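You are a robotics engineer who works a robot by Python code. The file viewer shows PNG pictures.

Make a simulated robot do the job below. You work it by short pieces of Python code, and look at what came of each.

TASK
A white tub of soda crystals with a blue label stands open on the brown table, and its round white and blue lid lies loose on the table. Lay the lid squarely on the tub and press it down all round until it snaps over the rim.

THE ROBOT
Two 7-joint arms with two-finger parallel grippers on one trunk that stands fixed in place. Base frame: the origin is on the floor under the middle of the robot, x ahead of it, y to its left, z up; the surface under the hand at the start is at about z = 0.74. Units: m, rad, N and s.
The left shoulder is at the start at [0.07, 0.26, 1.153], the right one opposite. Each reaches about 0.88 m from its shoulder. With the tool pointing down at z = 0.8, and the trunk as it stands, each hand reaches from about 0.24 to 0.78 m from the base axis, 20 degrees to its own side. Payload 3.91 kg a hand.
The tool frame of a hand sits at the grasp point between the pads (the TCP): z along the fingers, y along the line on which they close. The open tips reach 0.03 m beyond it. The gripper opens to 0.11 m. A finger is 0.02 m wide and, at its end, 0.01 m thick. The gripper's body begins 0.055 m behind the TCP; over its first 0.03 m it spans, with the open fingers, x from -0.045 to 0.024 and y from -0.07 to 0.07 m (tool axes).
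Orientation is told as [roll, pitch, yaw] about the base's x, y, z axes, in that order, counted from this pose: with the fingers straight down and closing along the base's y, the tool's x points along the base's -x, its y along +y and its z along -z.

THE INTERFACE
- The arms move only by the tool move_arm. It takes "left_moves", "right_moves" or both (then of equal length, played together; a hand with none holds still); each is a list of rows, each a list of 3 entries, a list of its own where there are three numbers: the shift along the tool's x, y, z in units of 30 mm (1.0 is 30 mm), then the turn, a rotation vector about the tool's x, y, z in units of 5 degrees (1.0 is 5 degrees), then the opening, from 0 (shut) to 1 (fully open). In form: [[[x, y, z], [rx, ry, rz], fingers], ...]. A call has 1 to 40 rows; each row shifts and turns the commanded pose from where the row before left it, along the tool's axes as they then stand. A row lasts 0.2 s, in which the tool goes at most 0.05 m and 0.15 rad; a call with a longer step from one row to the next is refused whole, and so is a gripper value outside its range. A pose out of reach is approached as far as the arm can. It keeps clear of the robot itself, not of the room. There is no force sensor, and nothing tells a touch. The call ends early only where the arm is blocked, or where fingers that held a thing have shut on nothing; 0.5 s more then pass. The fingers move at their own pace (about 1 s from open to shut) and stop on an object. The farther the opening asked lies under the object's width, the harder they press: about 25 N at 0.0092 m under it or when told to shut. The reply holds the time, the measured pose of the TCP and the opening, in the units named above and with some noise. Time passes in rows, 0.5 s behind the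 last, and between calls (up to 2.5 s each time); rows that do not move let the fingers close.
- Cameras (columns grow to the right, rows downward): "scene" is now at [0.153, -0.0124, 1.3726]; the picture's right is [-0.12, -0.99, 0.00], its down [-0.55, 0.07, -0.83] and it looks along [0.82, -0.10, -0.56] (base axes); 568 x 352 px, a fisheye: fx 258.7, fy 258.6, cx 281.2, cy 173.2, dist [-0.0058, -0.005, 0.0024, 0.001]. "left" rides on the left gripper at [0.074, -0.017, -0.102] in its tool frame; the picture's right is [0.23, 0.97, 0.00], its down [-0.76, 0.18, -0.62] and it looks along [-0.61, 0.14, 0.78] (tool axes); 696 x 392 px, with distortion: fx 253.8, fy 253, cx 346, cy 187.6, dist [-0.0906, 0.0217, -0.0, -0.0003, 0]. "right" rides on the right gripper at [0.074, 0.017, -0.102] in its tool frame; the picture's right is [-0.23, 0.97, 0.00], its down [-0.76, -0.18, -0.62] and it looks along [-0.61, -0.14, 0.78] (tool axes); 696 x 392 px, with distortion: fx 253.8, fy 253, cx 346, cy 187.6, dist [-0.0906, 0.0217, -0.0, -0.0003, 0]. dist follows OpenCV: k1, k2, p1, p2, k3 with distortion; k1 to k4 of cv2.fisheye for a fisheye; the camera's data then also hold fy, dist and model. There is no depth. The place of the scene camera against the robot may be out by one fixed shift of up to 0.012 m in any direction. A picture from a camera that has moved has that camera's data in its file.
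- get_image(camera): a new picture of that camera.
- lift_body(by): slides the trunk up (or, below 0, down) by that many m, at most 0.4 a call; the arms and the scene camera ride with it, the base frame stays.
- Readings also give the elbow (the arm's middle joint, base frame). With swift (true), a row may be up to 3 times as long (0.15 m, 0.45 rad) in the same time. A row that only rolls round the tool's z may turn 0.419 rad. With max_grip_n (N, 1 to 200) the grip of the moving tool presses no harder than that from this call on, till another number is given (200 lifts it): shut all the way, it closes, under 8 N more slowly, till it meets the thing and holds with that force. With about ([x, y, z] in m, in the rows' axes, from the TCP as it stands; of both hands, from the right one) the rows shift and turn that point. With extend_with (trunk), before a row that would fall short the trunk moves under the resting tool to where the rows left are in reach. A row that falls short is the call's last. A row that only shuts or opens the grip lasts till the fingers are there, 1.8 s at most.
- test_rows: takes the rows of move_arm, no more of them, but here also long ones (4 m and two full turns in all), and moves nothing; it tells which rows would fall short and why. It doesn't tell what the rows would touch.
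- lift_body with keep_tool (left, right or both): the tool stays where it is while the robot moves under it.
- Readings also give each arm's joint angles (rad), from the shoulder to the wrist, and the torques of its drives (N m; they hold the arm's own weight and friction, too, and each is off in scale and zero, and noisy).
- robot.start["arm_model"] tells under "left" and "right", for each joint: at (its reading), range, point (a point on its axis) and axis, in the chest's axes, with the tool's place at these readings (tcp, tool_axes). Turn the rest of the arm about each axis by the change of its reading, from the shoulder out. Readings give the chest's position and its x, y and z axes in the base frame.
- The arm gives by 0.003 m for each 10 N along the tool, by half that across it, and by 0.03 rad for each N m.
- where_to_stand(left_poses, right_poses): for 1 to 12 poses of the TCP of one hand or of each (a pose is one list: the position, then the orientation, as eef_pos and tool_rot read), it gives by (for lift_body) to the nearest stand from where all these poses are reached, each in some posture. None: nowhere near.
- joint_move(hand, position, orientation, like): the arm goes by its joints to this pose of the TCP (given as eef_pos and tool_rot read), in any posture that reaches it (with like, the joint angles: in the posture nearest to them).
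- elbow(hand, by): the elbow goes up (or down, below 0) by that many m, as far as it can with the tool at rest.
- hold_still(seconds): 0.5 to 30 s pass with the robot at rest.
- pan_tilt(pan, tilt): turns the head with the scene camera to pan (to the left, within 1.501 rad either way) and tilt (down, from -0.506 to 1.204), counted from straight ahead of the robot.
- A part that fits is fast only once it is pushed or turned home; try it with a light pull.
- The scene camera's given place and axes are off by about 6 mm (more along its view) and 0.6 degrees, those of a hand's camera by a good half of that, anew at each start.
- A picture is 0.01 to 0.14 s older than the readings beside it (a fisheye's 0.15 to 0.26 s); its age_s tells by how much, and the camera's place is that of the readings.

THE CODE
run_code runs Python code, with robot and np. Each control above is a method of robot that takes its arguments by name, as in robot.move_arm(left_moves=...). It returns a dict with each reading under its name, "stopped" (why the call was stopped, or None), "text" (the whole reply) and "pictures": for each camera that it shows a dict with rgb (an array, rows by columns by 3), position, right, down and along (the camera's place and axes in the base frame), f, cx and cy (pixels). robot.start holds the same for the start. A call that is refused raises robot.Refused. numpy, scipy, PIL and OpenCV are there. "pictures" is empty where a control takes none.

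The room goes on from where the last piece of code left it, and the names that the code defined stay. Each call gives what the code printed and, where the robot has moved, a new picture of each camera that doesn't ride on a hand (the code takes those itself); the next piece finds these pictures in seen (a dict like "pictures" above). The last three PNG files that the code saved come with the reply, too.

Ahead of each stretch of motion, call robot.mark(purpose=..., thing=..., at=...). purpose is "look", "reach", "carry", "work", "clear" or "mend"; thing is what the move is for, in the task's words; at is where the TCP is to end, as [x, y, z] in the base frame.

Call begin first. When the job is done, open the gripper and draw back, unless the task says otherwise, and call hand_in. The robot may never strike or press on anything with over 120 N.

Request:
begin()

```text
The code runs in /workdir/runs/start0.
clock: 0.0
left_eef_pos: [0.5965, 0.2823, 1.0591]
left_tool_rot: [0.002, 0.001, 0.001]
left_gripper_width: 0.1102
left_joint angles: [2.114, 0.44, -2.054, 1.349, -1.459, 0.525, 2.389]
left_joint torques: [20.78, -3.8, 5.52, -2.52, -0.09, 0.07, 0.09]
left_elbow: [0.381, 0.3964, 1.3228]
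right_eef_pos: [0.5487, -0.3156, 0.9758]
right_tool_rot: [0.0, 0.002, 0.0]
right_gripper_width: 0.1098
right_joint angles: [1.937, 0.665, -1.89, 1.655, -1.459, 0.279, 2.529]
right_joint torques: [22.67, -2.48, 8.47, -2.57, 0.12, 0.06, 0.22]
right_elbow: [0.3711, -0.4736, 1.2585]
trunk travel left (down, up): [-0.663, 0.277]
chest position: [0.0005, -0.0001, 1.1516]
chest axes: [[1.0, 0.0004, -0.0002], [-0.0004, 1.0, 0.0], [0.0002, 0.0, 1.0]]
head pan, tilt: [-0.12, 0.592]
at 0 s; pictures: scene
```

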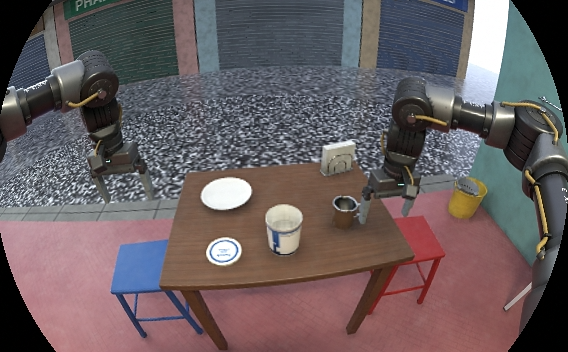

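```python
from PIL import Image
import cv2, json
s=robot.start
for k,v in s.items():
    if k not in('pictures','text'): print(k,v)
def save(p,name,scale=1,crop=None):
    im=Image.fromarray(p['rgb'])
    if crop: im=im.crop(crop)
    im=im.resize((int(im.width*scale),int(im.height*scale)),Image.BICUBIC); im.save(name)
P={}
for c in ['scene','left','right']:
    r=robot.get_image(camera=c)
    p=r['pictures'][c]; P[c]=p
    print(c,{k:v for k,v in p.items() if k!='rgb'})
    save(p,c+'.png',2)
```

```text
stopped None
clock 0.0
left_eef_pos [0.5965, 0.2823, 1.0591]
left_tool_rot [0.002, 0.001, 0.001]
left_gripper_width 0.1102
left_joint angles [2.114, 0.44, -2.054, 1.349, -1.459, 0.525, 2.389]
left_joint torques [20.78, -3.8, 5.52, -2.52, -0.09, 0.07, 0.09]
left_elbow [0.381, 0.3964, 1.3228]
right_eef_pos [0.5487, -0.3156, 0.9758]
right_tool_rot [0.0, 0.002, 0.0]
right_gripper_width 0.1098
right_joint angles [1.937, 0.665, -1.89, 1.655, -1.459, 0.279, 2.529]
right_joint torques [22.67, -2.48, 8.47, -2.57, 0.12, 0.06, 0.22]
right_elbow [0.3711, -0.4736, 1.2585]
trunk travel left (down, up) [-0.663, 0.277]
chest position [0.0005, -0.0001, 1.1516]
chest axes [[1.0, 0.0004, -0.0002], [-0.0004, 1.0, 0.0], [0.0002, 0.0, 1.0]]
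head pan, tilt [-0.12, 0.592]
arm_model {'left': {'at': [2.11412, 0.44035, -2.05495, 1.34984, -1.45997, 0.525, 2.3897], 'range': [[-1.15192, 2.96706], [-0.40143, 2.56563], [-2.56563, 2.56563], [0.03491, 2.51327], [-1.46608, 1.46608], [-2.00713, 2.00713], [-3.00197, 3.00197]], 'point': [[0.0698, 0.1878, 0.0001], [0.0698, 0.2602, 0.0001], [0.1577, 0.3086, 0.0532], [0.3802, 0.3967, 0.1708], [0.5668, 0.2554, 0.1641], [0.5952, 0.2819, 0.097], [0.5951, 0.2819, 0.042]], 'axis': [[0.0, -1.0, 0.0], [-0.5171, 0.0, 0.8559], [-0.7743, -0.4263, -0.4677], [0.2878, 0.421, -0.8602], [-0.632, -0.5914, -0.5009], [-0.6833, 0.7301, 0.0001], [0.0003, 0.0001, 1.0]], 'slides': [False, False, False, False, False, False, False], 'tcp': [0.5951, 0.2819, -0.093], 'tool_axes': [[-1.0, -0.0005, 0.0003], [-0.0005, 1.0, -0.0001], [-0.0003, -0.0001, -1.0]]}, 'right': {'at': [1.93749, 0.66549, -1.89089, 1.65422, -1.45997, 0.27838, 2.52828], 'range': [[-1.15192, 2.96706], [-0.40143, 2.56563], [-2.56563, 2.56563], [0.03491, 2.51327], [-1.46608, 1.46608], [-2.00713, 2.00713], [-3.00197, 3.00197]], 'point': [[0.0698, -0.1878, 0.0001], [0.0698, -0.2601, 0.0001], [0.1531, -0.3302, 0.0321], [0.3681, -0.4706, 0.1043], [0.5309, -0.3032, 0.0881], [0.5483, -0.3154, 0.0135], [0.5482, -0.3154, -0.0415]], 'axis': [[0.0, -1.0, 0.0], [0.3588, 0.0, -0.9334], [0.7342, -0.6175, 0.2822], [-0.1592, 0.2476, 0.9557], [0.7866, -0.5532, 0.2743], [0.5753, 0.8179, -0.0003], [-0.0006, 0.0001, -1.0]], 'slides': [False, False, False, False, False, False, False], 'tcp': [0.5482, -0.3154, -0.1765], 'tool_axes': [[-1.0, -0.0004, 0.0006], [-0.0004, 1.0, 0.0001], [-0.0006, 0.0001, -1.0]]}}
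scene {'position': array([ 0.153 , -0.0124,  1.3726]), 'right': array([-0.1191, -0.9929,  0.    ]), 'down': array([-0.554 ,  0.0665, -0.8299]), 'along': array([ 0.824 , -0.0988, -0.558 ]), 'f': 258.7, 'cx': 281.2, 'cy': 173.2, 'fy': 258.6, 'dist': array([-0.0058, -0.005 ,  0.0024,  0.001 ]), 'model': 'fisheye', 'age_s': 0.194}
left {'position': array([0.5212, 0.266 , 1.1594]), 'right': array([-0.228 ,  0.9737, -0.    ]), 'down': array([0.7634, 0.1788, 0.6206]), 'along': array([ 0.6043,  0.1415, -0.7841]), 'f': 253.8, 'cx': 346.0, 'cy': 187.6, 'fy': 253.0, 'dist': array([-0.0906,  0.0217, -0.    , -0.0003,  0.    ]), 'model': 'radial', 'age_s': 0.027}
right {'position': array([ 0.4749, -0.2973,  1.0784]), 'right': array([2.265e-01, 9.740e-01, 6.000e-04]), 'down': array([ 0.7624, -0.1777,  0.6223]), 'along': array([ 0.6062, -0.1405, -0.7828]), 'f': 253.8, 'cx': 346.0, 'cy': 187.6, 'fy': 253.0, 'dist': array([-0.0906,  0.0217, -0.    , -0.0003,  0.    ]), 'model': 'radial', 'age_s': 0.03}
at 0 s; pictures: scene.png, left.png, right.png
```

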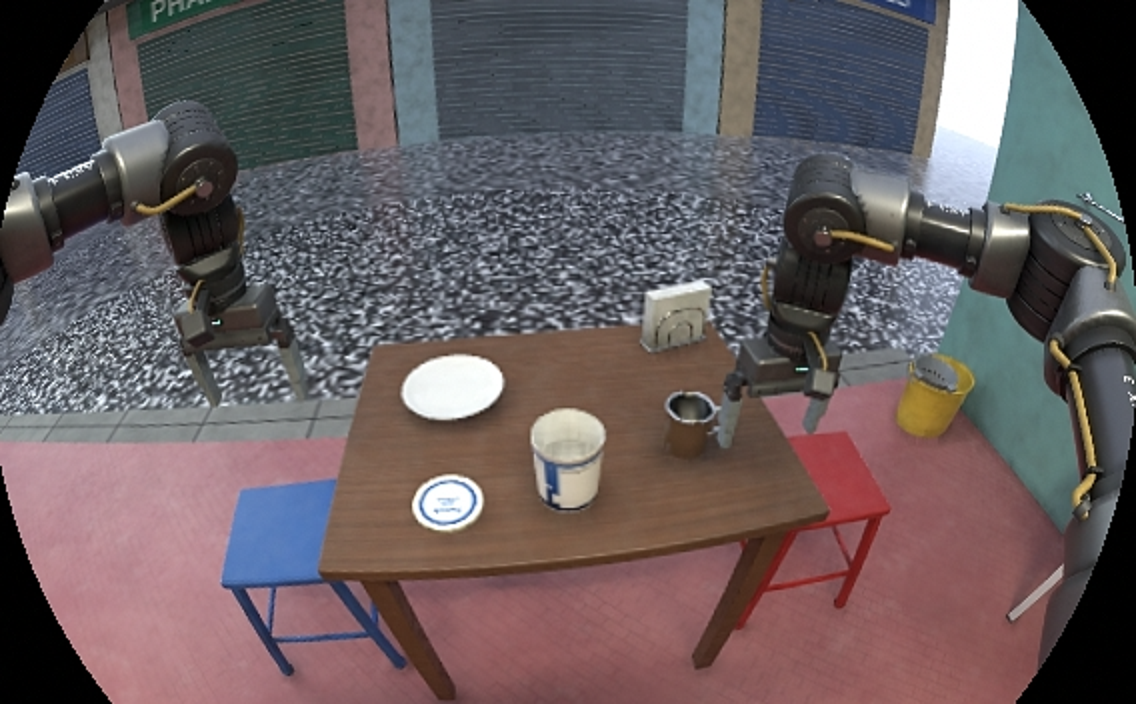

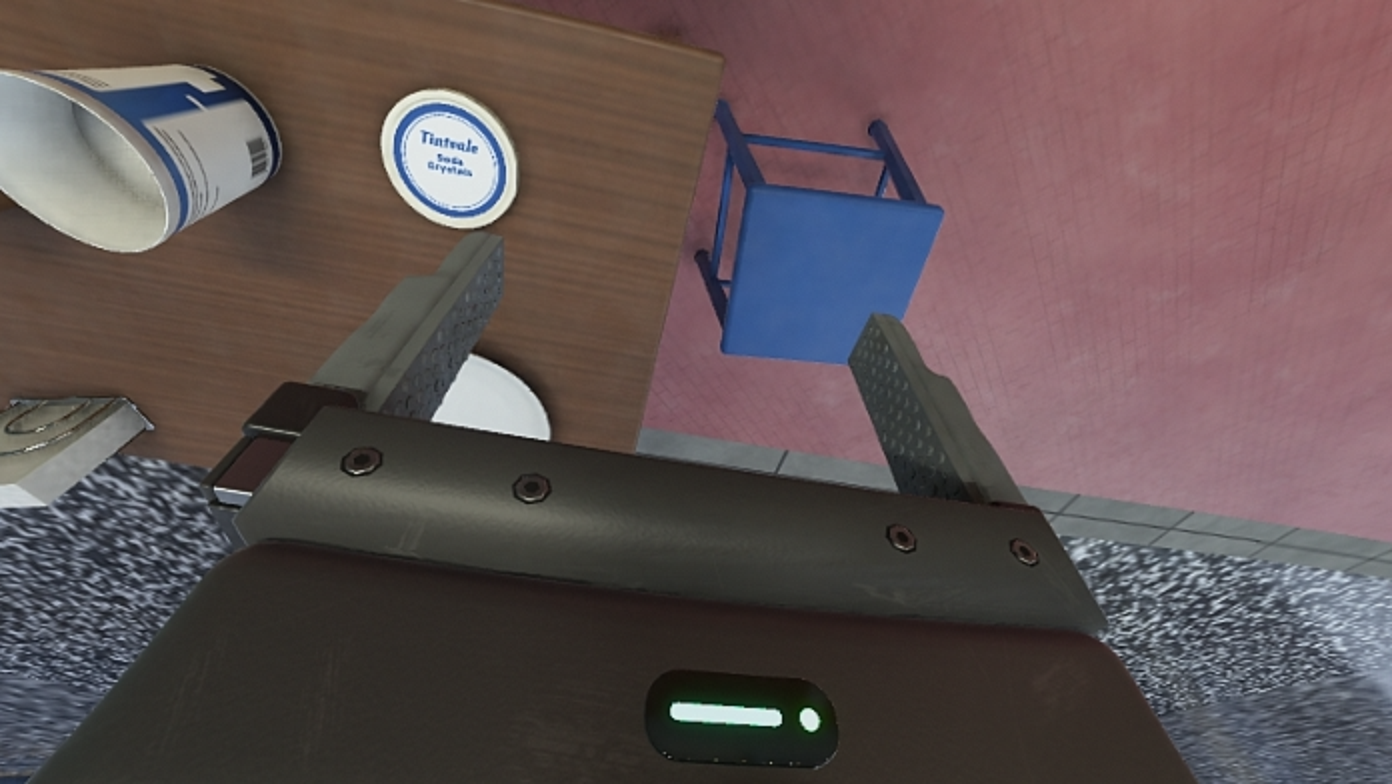

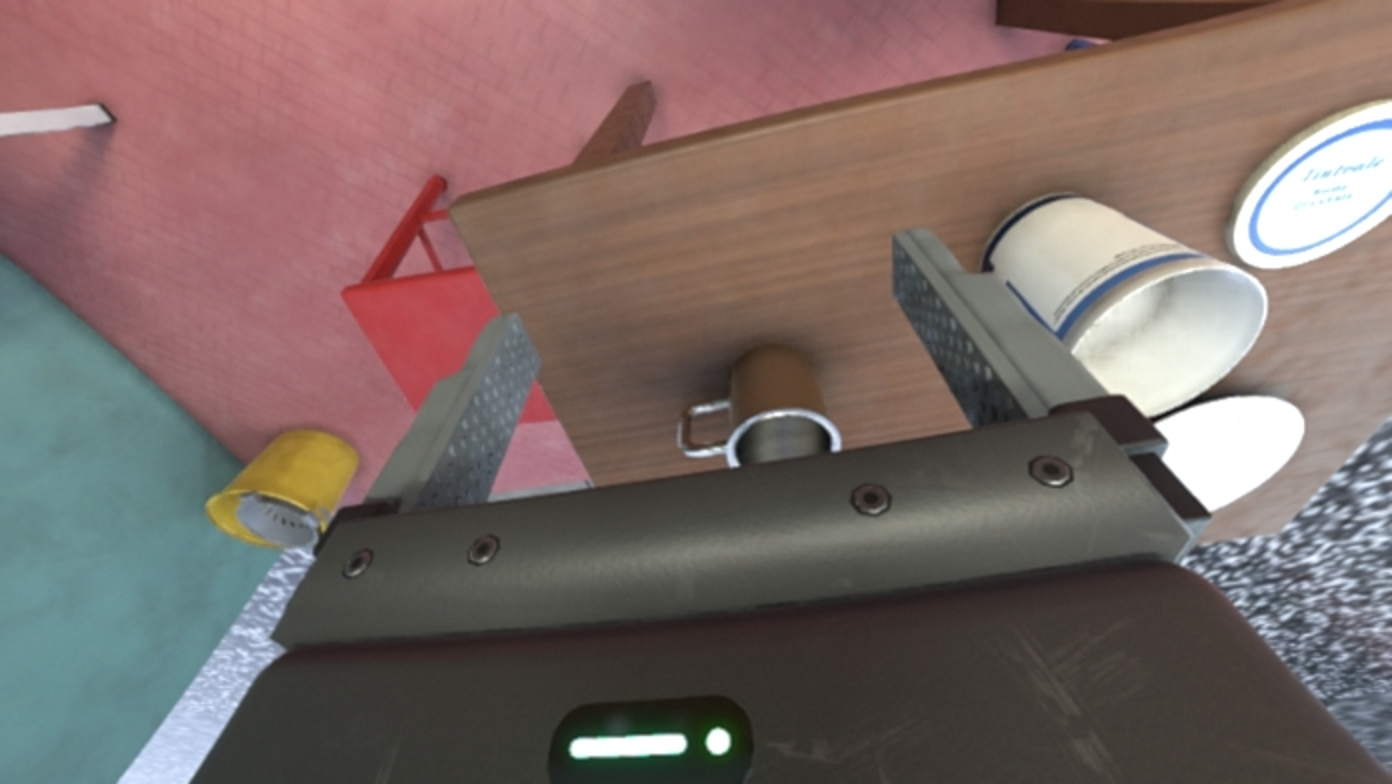

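```python
def Kd(p):
    return np.array([[p['f'],0,p['cx']],[0,p['fy'],p['cy']],[0,0,1.]]),np.array(p['dist'],float)
def Rc(p): return np.array([p['right'],p['down'],p['along']],float)
def ray(p,uv):
    K,D=Kd(p); uv=np.array(uv,float).reshape(-1,1,2)
    if p['model']=='fisheye': n=cv2.fisheye.undistortPoints(uv,K,D)
    else: n=cv2.undistortPointsIter(uv,K,D,None,None,(3,100,1e-9))
    n=n.reshape(-1,2); d=np.c_[n,np.ones(len(n))]@Rc(p)
    return d/np.linalg.norm(d,axis=1)[:,None]
def onz(p,uv,z):
    d=ray(p,uv); o=np.array(p['position']); return o+d*((z-o[2])/d[:,2])[:,None]
def proj(p,X):
    K,D=Kd(p); Xc=(np.array(X,float).reshape(-1,3)-p['position'])@Rc(p).T
    if p['model']=='fisheye': uv,_=cv2.fisheye.projectPoints(Xc.reshape(-1,1,3),np.zeros(3),np.zeros(3),K,D)
    else: uv,_=cv2.projectPoints(Xc.reshape(-1,1,3),np.zeros(3),np.zeros(3),K,D)
    return uv.reshape(-1,2)
save(P['scene'],'a.png',8,(190,190,330,280))
save(P['left'],'b.png',5,(0,10,280,150))
save(P['right'],'c.png',6,(470,30,696,220))
```

```text
at 0 s; pictures: a.png, b.png, c.png
```

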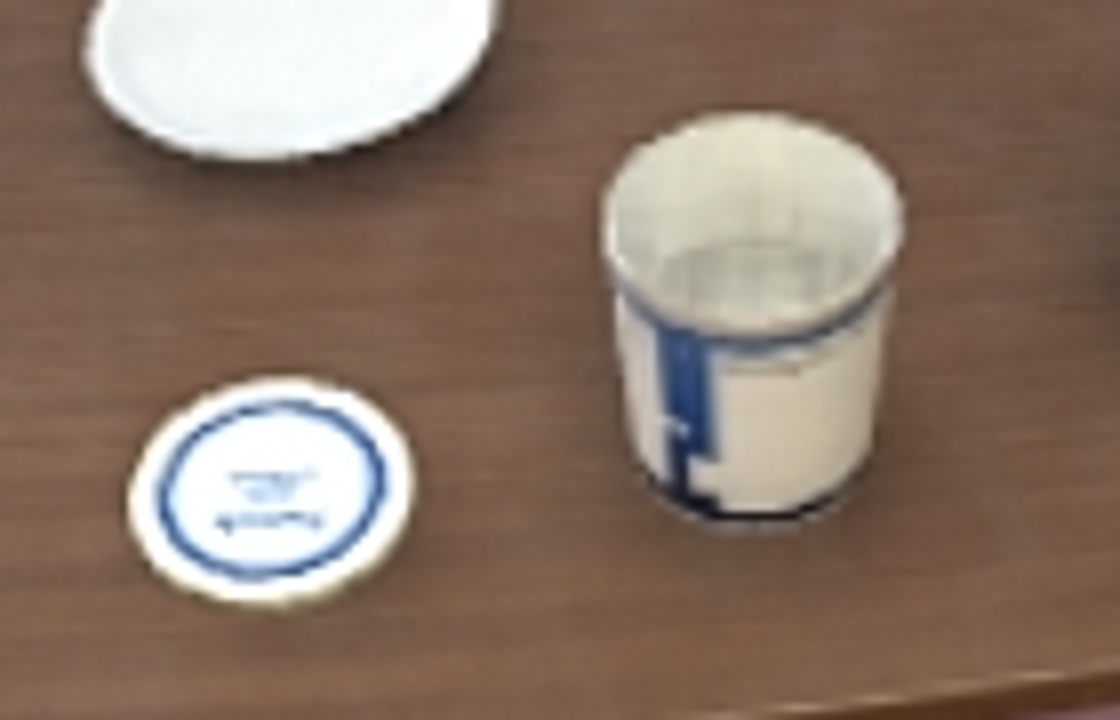

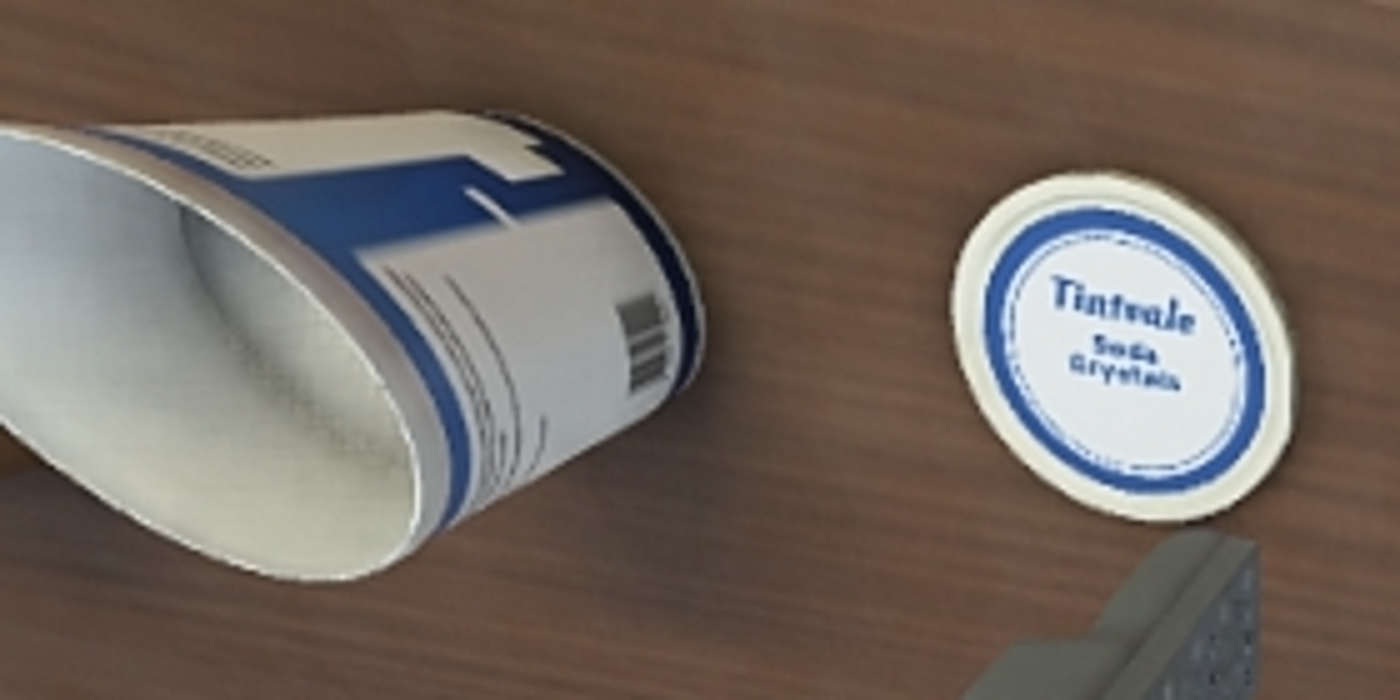

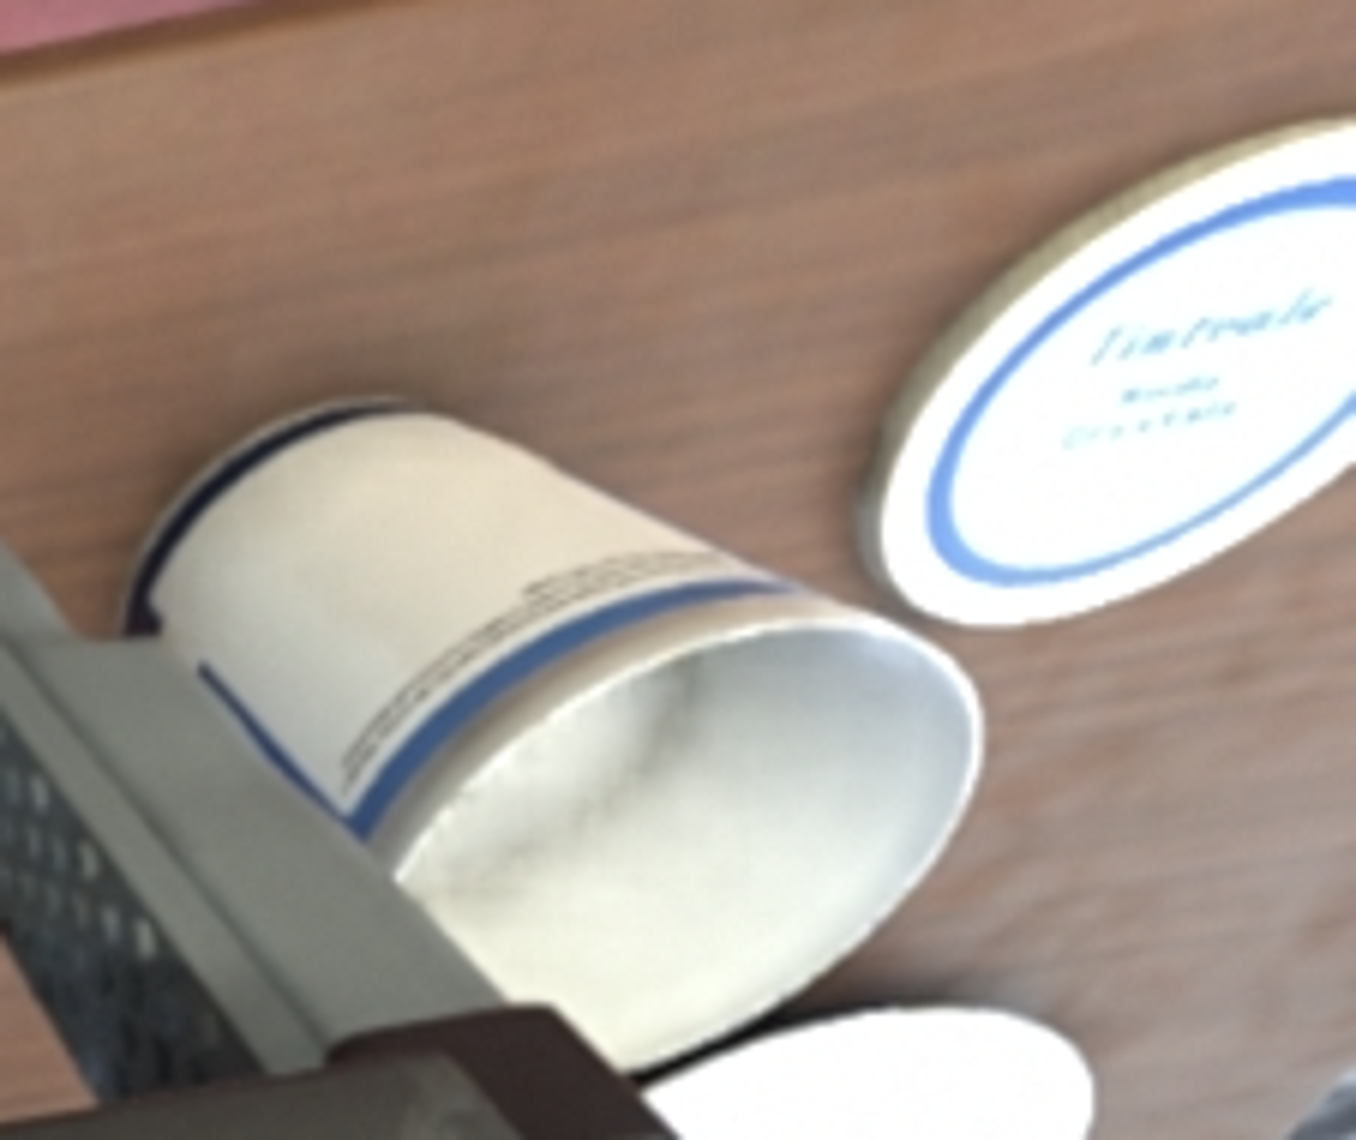

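```python
from scipy.optimize import least_squares
from scipy.ndimage import map_coordinates, gaussian_filter
def cv(pts,scale,crop): return (np.array(pts,float)+0.5)/scale-0.5+np.array(crop[:2])
A=lambda pts: cv(pts,8,(190,190)); B=lambda pts: cv(pts,5,(0,10)); C=lambda pts: cv(pts,6,(470,30))
lid={'scene':A([(128,500),(150,440),(210,392),(280,375),(360,400),(413,480),(385,550),(320,590),(260,602),(180,580)]),
'left':B([(950,305),(975,230),(1040,180),(1100,174),(1200,222),(1270,310),(1294,390),(1260,480),(1165,522),(1060,485),(985,405)]),
'right':C([(880,540),(900,465),(990,315),(1100,225),(1230,160),(1340,130),(905,600),(985,626),(1100,603),(1230,545),(1340,470)])}
rim={'scene':A([(604,225),(630,160),(690,120),(755,111),(830,130),(885,175),(904,220),(880,275),(820,318),(750,330),(680,312),(625,270)]),
'left':B([(10,125),(100,155),(200,205),(300,285),(380,385),(418,490),(395,555),(320,581),(220,560),(110,505),(10,435)]),
'right':C([(400,875),(480,785),(600,695),(720,635),(830,615),(920,640),(975,700),(982,760),(940,865),(850,960),(740,1030),(650,1070)])}
base={'scene':A([(660,492),(700,519),(750,528),(800,520),(845,493)]),
'left':B([(500,110),(560,130),(620,175),(680,250),(706,330),(695,380)]),
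'right':C([(122,620),(145,550),(200,480),(280,420),(350,397),(400,398)])}
def fitc(obs,x0,PP=None,fixz=None):
    PP=PP or P
    def res(x):
        z=x[2] if fixz is None else fixz
        return np.concatenate([np.linalg.norm(onz(PP[c],uv,z)[:,:2]-x[:2],axis=1)-x[3] for c,uv in obs.items()])
    r=least_squares(res,x0); 
    if fixz is not None: r.x[2]=fixz
    return r.x.round(4),np.std(r.fun).round(5)
for n,o,x0 in [('lid',lid,[.55,.1,.75,.05]),('rim',rim,[.55,-.06,.85,.05]),('base',base,[.55,-.06,.74,.05])]:
    x,e=fitc(o,x0);print(n,x,e)
    for pr in [('left','right'),('left','scene'),('right','scene')]: print('  ',pr,fitc({c:o[c] for c in pr},x0))
    for c in o: print('  ',c,fitc({c:o[c]},x,fixz=x[2]))
```

```text
lid [0.6689 0.105  0.7537 0.0551] 0.002
   ('left', 'right') (array([ 0.2636, -0.0151,  1.1189,  0.3796]), np.float64(0.00378))
   ('left', 'scene') (array([0.6697, 0.1046, 0.7518, 0.0548]), np.float64(0.00204))
   ('right', 'scene') (array([0.6678, 0.1054, 0.7542, 0.0563]), np.float64(0.00124))
   scene (array([0.6672, 0.1054, 0.7537, 0.0562]), np.float64(0.0009))
   left (array([0.6697, 0.1043, 0.7537, 0.0531]), np.float64(0.00093))
   right (array([0.669 , 0.106 , 0.7537, 0.0563]), np.float64(0.00112))
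rim [ 0.6798 -0.0814  0.8684  0.0527] 0.0019
   ('left', 'right') (array([ 0.4001, -0.0413,  1.0991,  0.284 ]), np.float64(0.00454))
   ('left', 'scene') (array([ 0.6801, -0.0824,  0.8672,  0.0529]), np.float64(0.00199))
   ('right', 'scene') (array([ 0.6805, -0.0824,  0.8689,  0.0534]), np.float64(0.00145))
   scene (array([ 0.6802, -0.0826,  0.8684,  0.054 ]), np.float64(0.00155))
   left (array([ 0.6786, -0.0796,  0.8684,  0.0511]), np.float64(0.00025))
   right (array([ 0.6816, -0.0816,  0.8684,  0.0531]), np.float64(0.00077))
base [-8.784530e+02  2.820392e+02  7.501000e-01  9.232616e+02] 0.02003
   ('left', 'right') (array([-599.6055,   87.7998,    1.1198,  606.4948]), np.float64(0.00244))
   ('left', 'scene') (array([-557.3326,  372.7264,    1.1985,  670.7385]), np.float64(0.00272))
   ('right', 'scene') (array([-669.3142, -243.0558,    1.1586,  712.3693]), np.float64(0.00358))
   scene (array([-9.154235e+02,  1.150232e+02,  7.501000e-01,  9.232667e+02]), np.float64(0.00725))
   left (array([-6.071761e+02,  6.951290e+02,  7.501000e-01,  9.234388e+02]), np.float64(0.01151))
   right (array([-9.22670e+02, -6.53120e+00,  7.50100e-01,  9.23338e+02]), np.float64(0.01686))
at 0 s; pictures: none, as the robot has not moved
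```

```python
def avg(c,n=6):
    ps=[robot.get_image(camera=c)['pictures'][c] for _ in range(n)]
    p=dict(ps[-1]); p['f32']=np.mean([q['rgb'].astype(float) for q in ps],0); p['rgb']=p['f32'].round().astype(np.uint8)
    for k in ['position','right','down','along']: p[k]=np.mean([q[k] for q in ps],0)
    U,_,Vt=np.linalg.svd(Rc(p)); Rm=U@Vt; p['right'],p['down'],p['along']=Rm
    return p
P0={c:avg(c) for c in ['scene','left','right']}
for c in P0: print(c,P0[c]['position'],P0[c]['along'])
print(robot.get_image(camera='left')['text'])
save(P0['left'],'b.png',12,(180,35,270,125))
save(P0['right'],'c.png',12,(606,40,696,140))
save(P0['scene'],'a.png',20,(200,230,250,275))
```

```text
scene [ 0.153  -0.0124  1.3726] [ 0.82396082 -0.09881538 -0.55796423]
left [0.5212 0.266  1.1594] [ 0.60429174  0.14149902 -0.7840979 ]
right [ 0.4749 -0.2973  1.0784] [ 0.60620409 -0.1404946  -0.78280129]
taken
at 0 s; pictures: b.png, c.png, a.png
```

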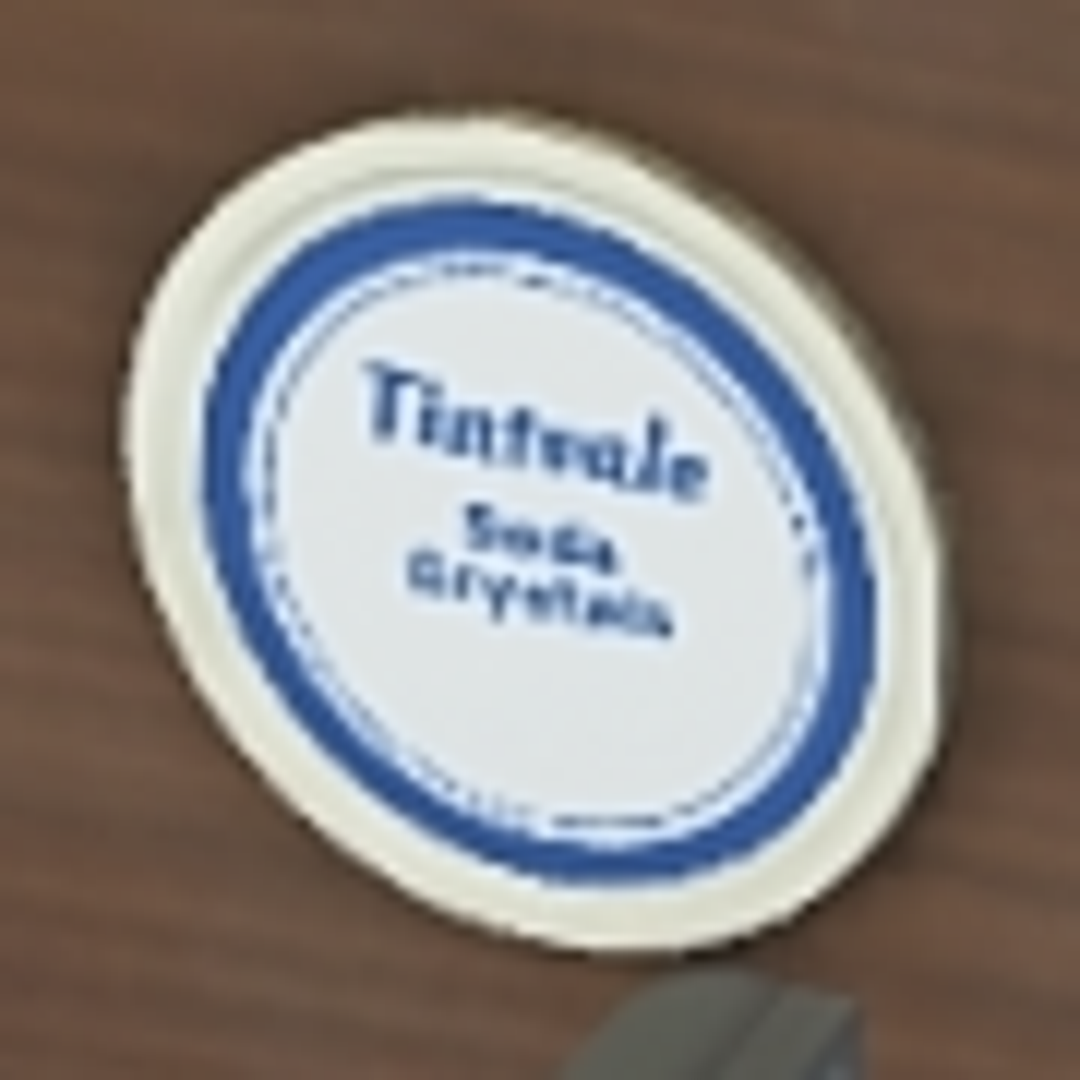

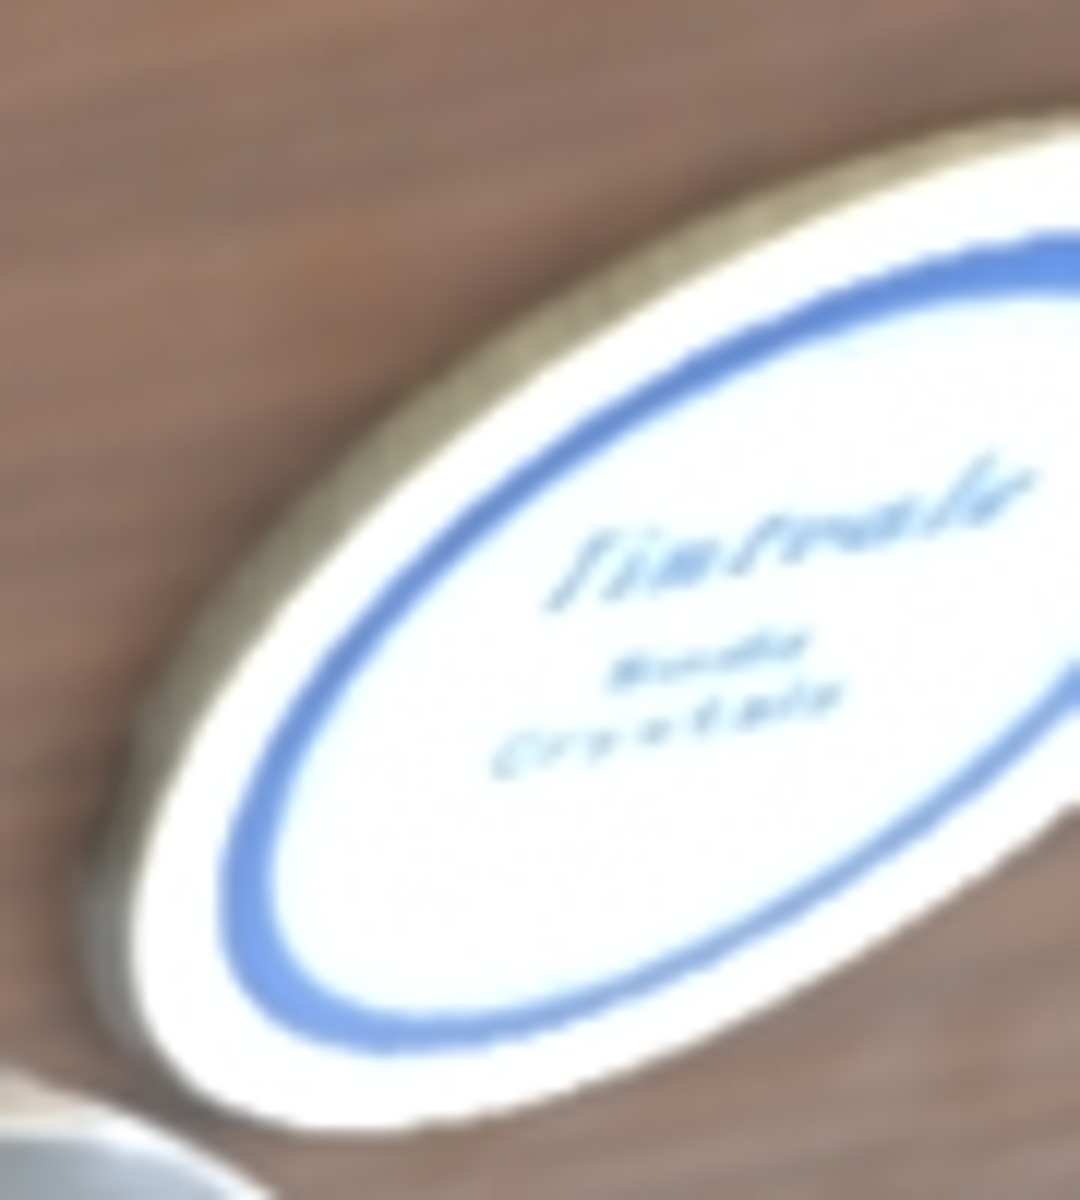

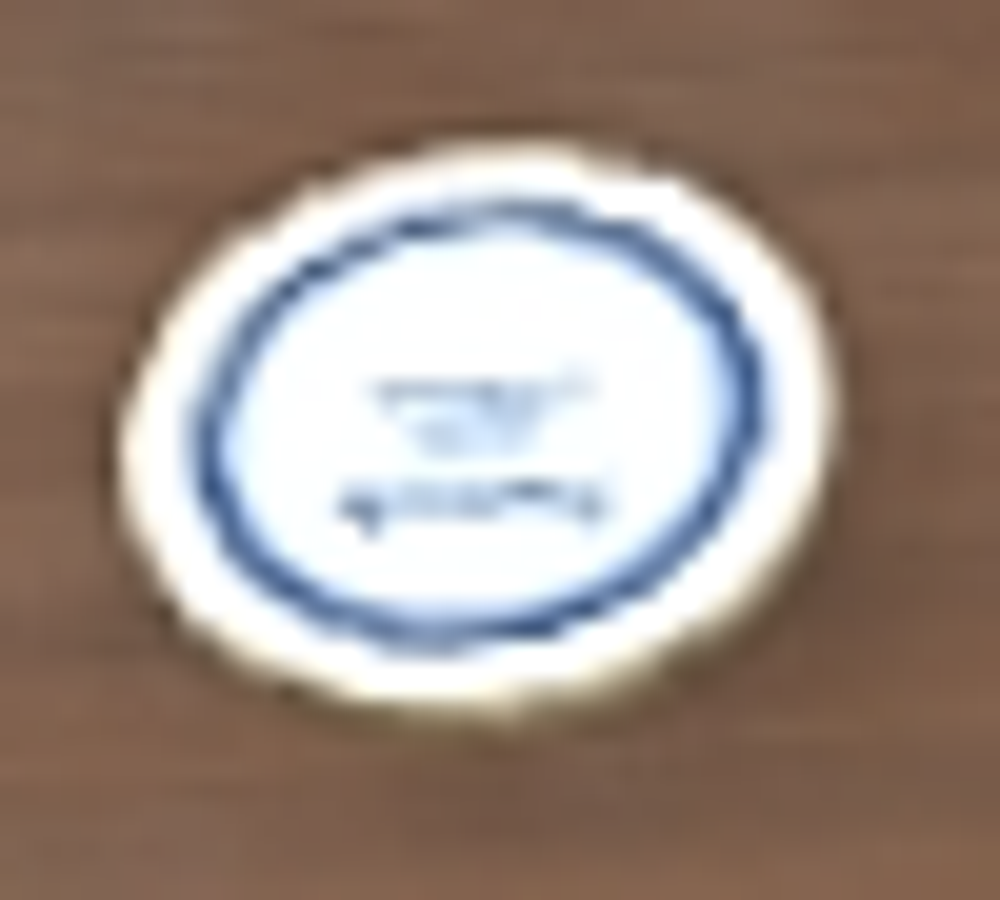

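```python
def samp(p,X,ch=None):
    uv=proj(p,X); im=p.get('f32',p['rgb'].astype(float))
    o=np.stack([map_coordinates(im[...,k],[uv[:,1],uv[:,0]],order=3,cval=np.nan) for k in range(3)],-1)
    return o
def rect(p,c,z,half=0.075,n=600):
    g=np.linspace(half,-half,n); X,Y=np.meshgrid(c[0]+g,c[1]+g,indexing='ij')
    o=samp(p,np.c_[X.ravel(),Y.ravel(),np.full(X.size,z)]).reshape(n,n,3)
    return np.nan_to_num(o).clip(0,255).astype(np.uint8)
def edges(p,c,z,r0,r1,angs,mode='fall',ch=(0,1,2)):
    rs=np.linspace(r0,r1,121); out=[];aa=[]
    angs=np.array(angs,float)
    X=np.stack([c[0]+np.outer(np.cos(np.radians(angs)),rs),c[1]+np.outer(np.sin(np.radians(angs)),rs),np.full((len(angs),len(rs)),z)],-1)
    V=samp(p,X.reshape(-1,3))[:,list(ch)].mean(1).reshape(len(angs),-1)
    for a,v,x in zip(angs,V,X):
        if np.isnan(v).any(): continue
        v=gaussian_filter(v,2)
        if mode=='fall': i=np.argmin(np.gradient(v))
        elif mode=='rise': i=np.argmax(np.gradient(v))
        elif mode=='max': i=np.argmax(v)
        else:
            w=np.clip((v.max()+v.min())/2-v,0,None)>0; i=int(round(np.mean(np.where(w)[0])))
        if 2<i<118: out.append(x[i]);aa.append(a)
    return proj(p,np.array(out)),np.array(aa)
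c=[0.669,0.105]
Image.fromarray(np.hstack([rect(P0[k],c,0.752,n=500) for k in P0])).save('a.png')
ring0={k:edges(P0[k],c,0.752,0.034,0.05,range(0,360,6),'dark',(0,))[0] for k in P0}
out0={k:edges(P0[k],c,0.752,0.048,0.062,range(0,360,6),'fall')[0] for k in P0}
x,e=fitc(ring0,[*c,.752,.04]);print(x,e)
for k in P0: print(k,fitc({k:ring0[k]},x,fixz=0.752),fitc({k:out0[k]},x,fixz=0.752))
c=[0.68,-0.081]
Image.fromarray(np.hstack([rect(P0[k],c,0.867,n=500) for k in P0])).save('b.png')

from scipy.spatial.transform import Rotation as Rot, Slerp
R0=np.diag([-1.,1,-1])
def Rof(rpy): return Rot.from_euler('xyz',rpy).as_matrix()@R0
def mkrows(p,R,poses):
    rows=[]
    for q,Q,g in poses:
        q=np.array(q,float)
        rows.append([(R.T@(q-p)/0.03).tolist(),(Rot.from_matrix(R.T@Q).as_rotvec()/np.radians(5)).tolist(),float(g)])
        p,R=q,Q
    return rows
p=np.array(s['left_eef_pos']);R=Rof(s['left_tool_rot'])
for yaw in [0,-0.3,-0.6]:
    Q=Rof([0,0,yaw])
    print(yaw,robot.test_rows(left_moves=mkrows(p,R,[([.669,.105,.85],Q,1),([.669,.105,.772],Q,1),([.669,.105,.93],Q,1),([.68,-.081,.93],Q,1),([.68,-.081,.87],Q,1)]))['text'])
```

```text
[0.6687 0.105  0.7531 0.0419] 0.00136
scene (array([0.6674, 0.1054, 0.752 , 0.0421]), np.float64(0.00036)) (array([0.668 , 0.1056, 0.752 , 0.056 ]), np.float64(0.00068))
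left (array([0.6702, 0.104 , 0.752 , 0.0414]), np.float64(0.00024)) (array([0.6704, 0.1036, 0.752 , 0.0539]), np.float64(0.00034))
right (array([0.6704, 0.1073, 0.752 , 0.0429]), np.float64(0.0002)) (array([0.6702, 0.1089, 0.752 , 0.0564]), np.float64(0.00055))
0 left hand would fall short: row 4, 5 (row 4: joint 3 at its end (1 is at the shoulder); short by 0.105 m and 0.0 rad; no clear posture reaches the last pose from here; it does with the tool turned by [0.0, -0.524, 0.0] rad about the base axes; with extend_with the robot looks for a place from which the rows are in reach)
-0.3 left hand would fall short: row 4, 5 (row 4: joint 3 at its end (1 is at the shoulder); short by 0.105 m and 0.0 rad; no clear posture reaches the last pose from here; it does with the tool turned by [-0.157, -0.506, 0.0] rad about the base axes; with extend_with the robot looks for a place from which the rows are in reach)
-0.6 left hand would fall short: row 4, 5 (row 4: joint 3 at its end (1 is at the shoulder); short by 0.105 m and 0.0 rad; no clear posture reaches the last pose from here; it does with the tool turned by [0.105, -0.506, 0.0] rad about the base axes; with extend_with the robot looks for a place from which the rows are in reach)
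at 0 s; pictures: scene, a.png, b.png
```

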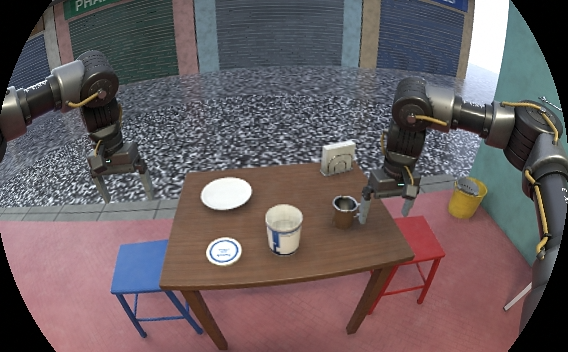

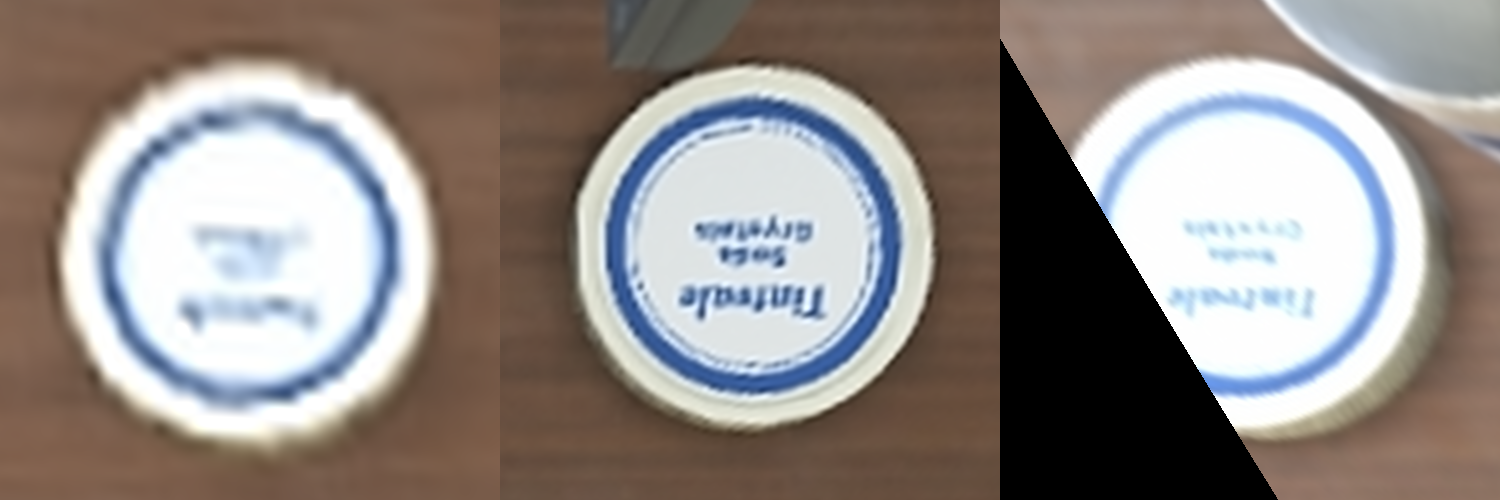

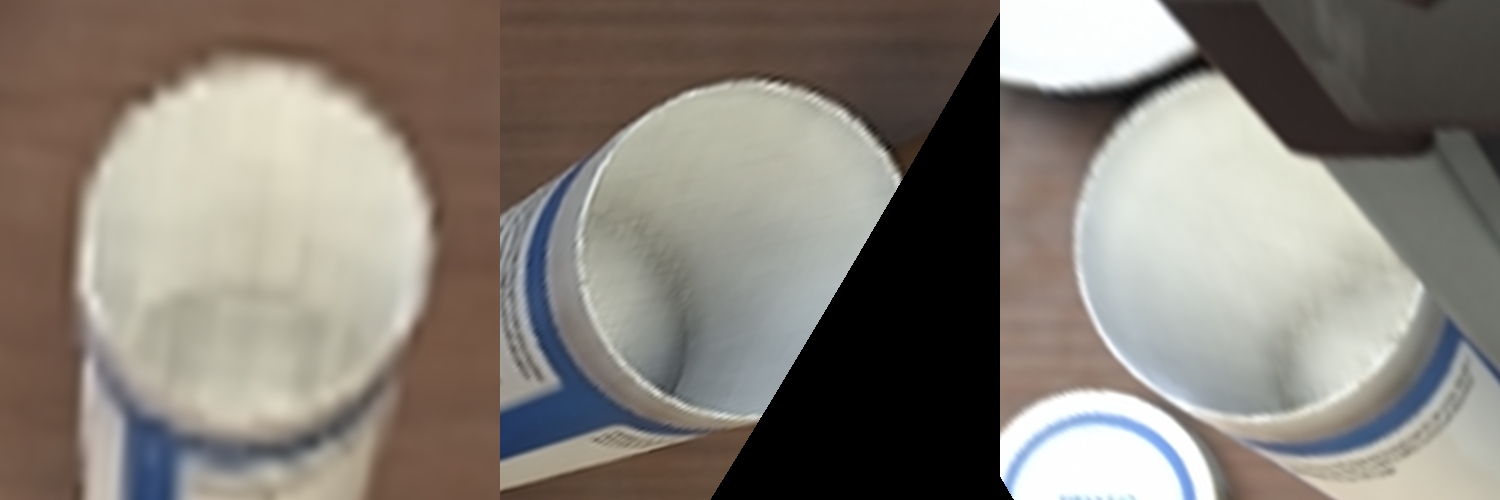

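```python
AM=s['arm_model']
def fk(h,q,chest=np.array([0.0005,-0.0001,1.1516])):
    m=AM[h]; T=np.eye(4)
    for a,pt,ax,qq in zip(m['at'],m['point'],m['axis'],q):
        ax=np.array(ax)/np.linalg.norm(ax); Rm=Rot.from_rotvec(ax*(qq-a)).as_matrix()
        Ti=np.eye(4);Ti[:3,:3]=Rm;Ti[:3,3]=pt-Rm@pt; T=T@Ti
    return T[:3,:3]@m['tcp']+T[:3,3]+chest, T[:3,:3]@np.array(m['tool_axes']).T
def ik(h,p,R,q0):
    lo,hi=np.array(AM[h]['range']).T; q0=np.clip(q0,lo+.01,hi-.01)
    def f(q):
        a,b=fk(h,q); return np.r_[(a-p)*10,Rot.from_matrix(b@R.T).as_rotvec(),0.003*(q-q0)]
    r=least_squares(f,q0,bounds=(lo+.005,hi-.005)); return r.x.round(2),round(np.linalg.norm(r.fun[:3])/10,4)
def Rty(tilt,yaw): return Rof([0,-np.radians(tilt),np.radians(yaw)])
for tilt in [15,20,25,30,35]:
  for yaw in [-15,-30,-45]:
    Q=Rty(tilt,yaw);Q0=Rty(tilt,-15)
    t=robot.test_rows(left_moves=mkrows(p,R,[([.65,.11,.85],Q0,1),([.665,.105,.772],Q0,1),([.665,.105,.93],Q0,1),([.675,-.079,.93],Q,1),([.675,-.079,.87],Q,1)]))['text']
    print(tilt,yaw,ik('left',[.675,-.079,.89],Q,s['left_joint angles']),t[:150])
pr=np.array(s['right_eef_pos']);Rr=Rof(s['right_tool_rot'])
for yaw in [-60,-30,0,30,60,90]:
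    Q=Rty(0,yaw)
    print('R',yaw,ik('right',[.68,-.081,.9],Q,s['right_joint angles']),robot.test_rows(right_moves=mkrows(pr,Rr,[([.68,-.081,.95],Q,1),([.68,-.081,.88],Q,1)]))['text'][:150])
save(P0['left'],'a.png',8,(170,105,270,215))
save(P0['left'],'b.png',8,(410,145,520,260))
```

```text
15 -15 (array([ 1.73, -0.4 , -2.32,  0.67, -0.91,  0.49,  2.6 ]), np.float64(0.001)) left hand would fall short: row 5 (row 5: joint 2 at its end (1 is at the shoulder); short by 0.03 m and 0.0 rad; another posture of the arm reaches t
15 -30 (array([ 1.72, -0.39, -2.31,  0.63, -0.9 ,  0.55,  2.32]), np.float64(0.0)) every row is in reach
15 -45 (array([ 1.73, -0.36, -2.33,  0.66, -0.82,  0.61,  2.1 ]), np.float64(0.0)) every row is in reach
20 -15 (array([ 1.71, -0.35, -2.14,  0.73, -1.  ,  0.26,  2.53]), np.float64(0.0)) every row is in reach
20 -30 (array([ 1.72, -0.29, -2.13,  0.8 , -0.92,  0.3 ,  2.31]), np.float64(0.0)) every row is in reach
20 -45 (array([ 1.72, -0.25, -2.16,  0.82, -0.84,  0.39,  2.07]), np.float64(0.0)) every row is in reach
25 -15 (array([ 1.71, -0.28, -2.07,  0.89, -0.97,  0.08,  2.58]), np.float64(0.0)) every row is in reach
25 -30 (array([ 1.72, -0.21, -2.06,  0.95, -0.88,  0.12,  2.34]), np.float64(0.0)) every row is in reach
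25 -45 (array([ 1.72, -0.17, -2.08,  0.96, -0.79,  0.23,  2.08]), np.float64(0.0)) every row is in reach
30 -15 (array([ 1.71, -0.23, -2.04,  1.01, -0.94, -0.07,  2.63]), np.float64(0.0)) every row is in reach
30 -30 (array([ 1.71, -0.15, -2.03,  1.07, -0.82, -0.02,  2.37]), np.float64(0.0)) every row is in reach
30 -45 (array([ 1.7 , -0.1 , -2.04,  1.07, -0.73,  0.1 ,  2.1 ]), np.float64(0.0)) every row is in reach
35 -15 (array([ 1.71, -0.19, -2.04,  1.11, -0.9 , -0.21,  2.67]), np.float64(0.0)) every row is in reach
35 -30 (array([ 1.7 , -0.1 , -2.02,  1.17, -0.76, -0.15,  2.38]), np.float64(0.0)) every row is in reach
35 -45 (array([ 1.69, -0.04, -2.02,  1.17, -0.65, -0.01,  2.1 ]), np.float64(0.0)) every row is in reach
R -60 (array([ 1.58, -0.34, -2.19,  0.04, -1.46,  0.64,  3.  ]), np.float64(0.0014)) right hand would fall short: row 1, 2 (row 1: joint 5, 7 at its end (1 is at the shoulder); short by 0.138 m and 0.541 rad; another posture of the arm
R -30 (array([ 1.73, -0.22, -2.42,  0.57, -1.15,  0.81,  3.  ]), np.float64(0.0)) every row is in reach
R 0 (array([ 1.77, -0.2 , -2.47,  0.67, -1.03,  0.83,  2.59]), np.float64(0.0)) every row is in reach
R 30 (array([ 1.79, -0.2 , -2.52,  0.74, -0.94,  0.85,  2.16]), np.float64(0.0)) every row is in reach
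R 60 (array([ 1.81, -0.19, -2.56,  0.78, -0.86,  0.86,  1.7 ]), np.float64(0.0)) every row is in reach
R 90 (array([ 1.81, -0.19, -2.56,  0.78, -0.86,  0.86,  1.18]), np.float64(0.0)) every row is in reach
at 0 s; pictures: scene, a.png, b.png
```

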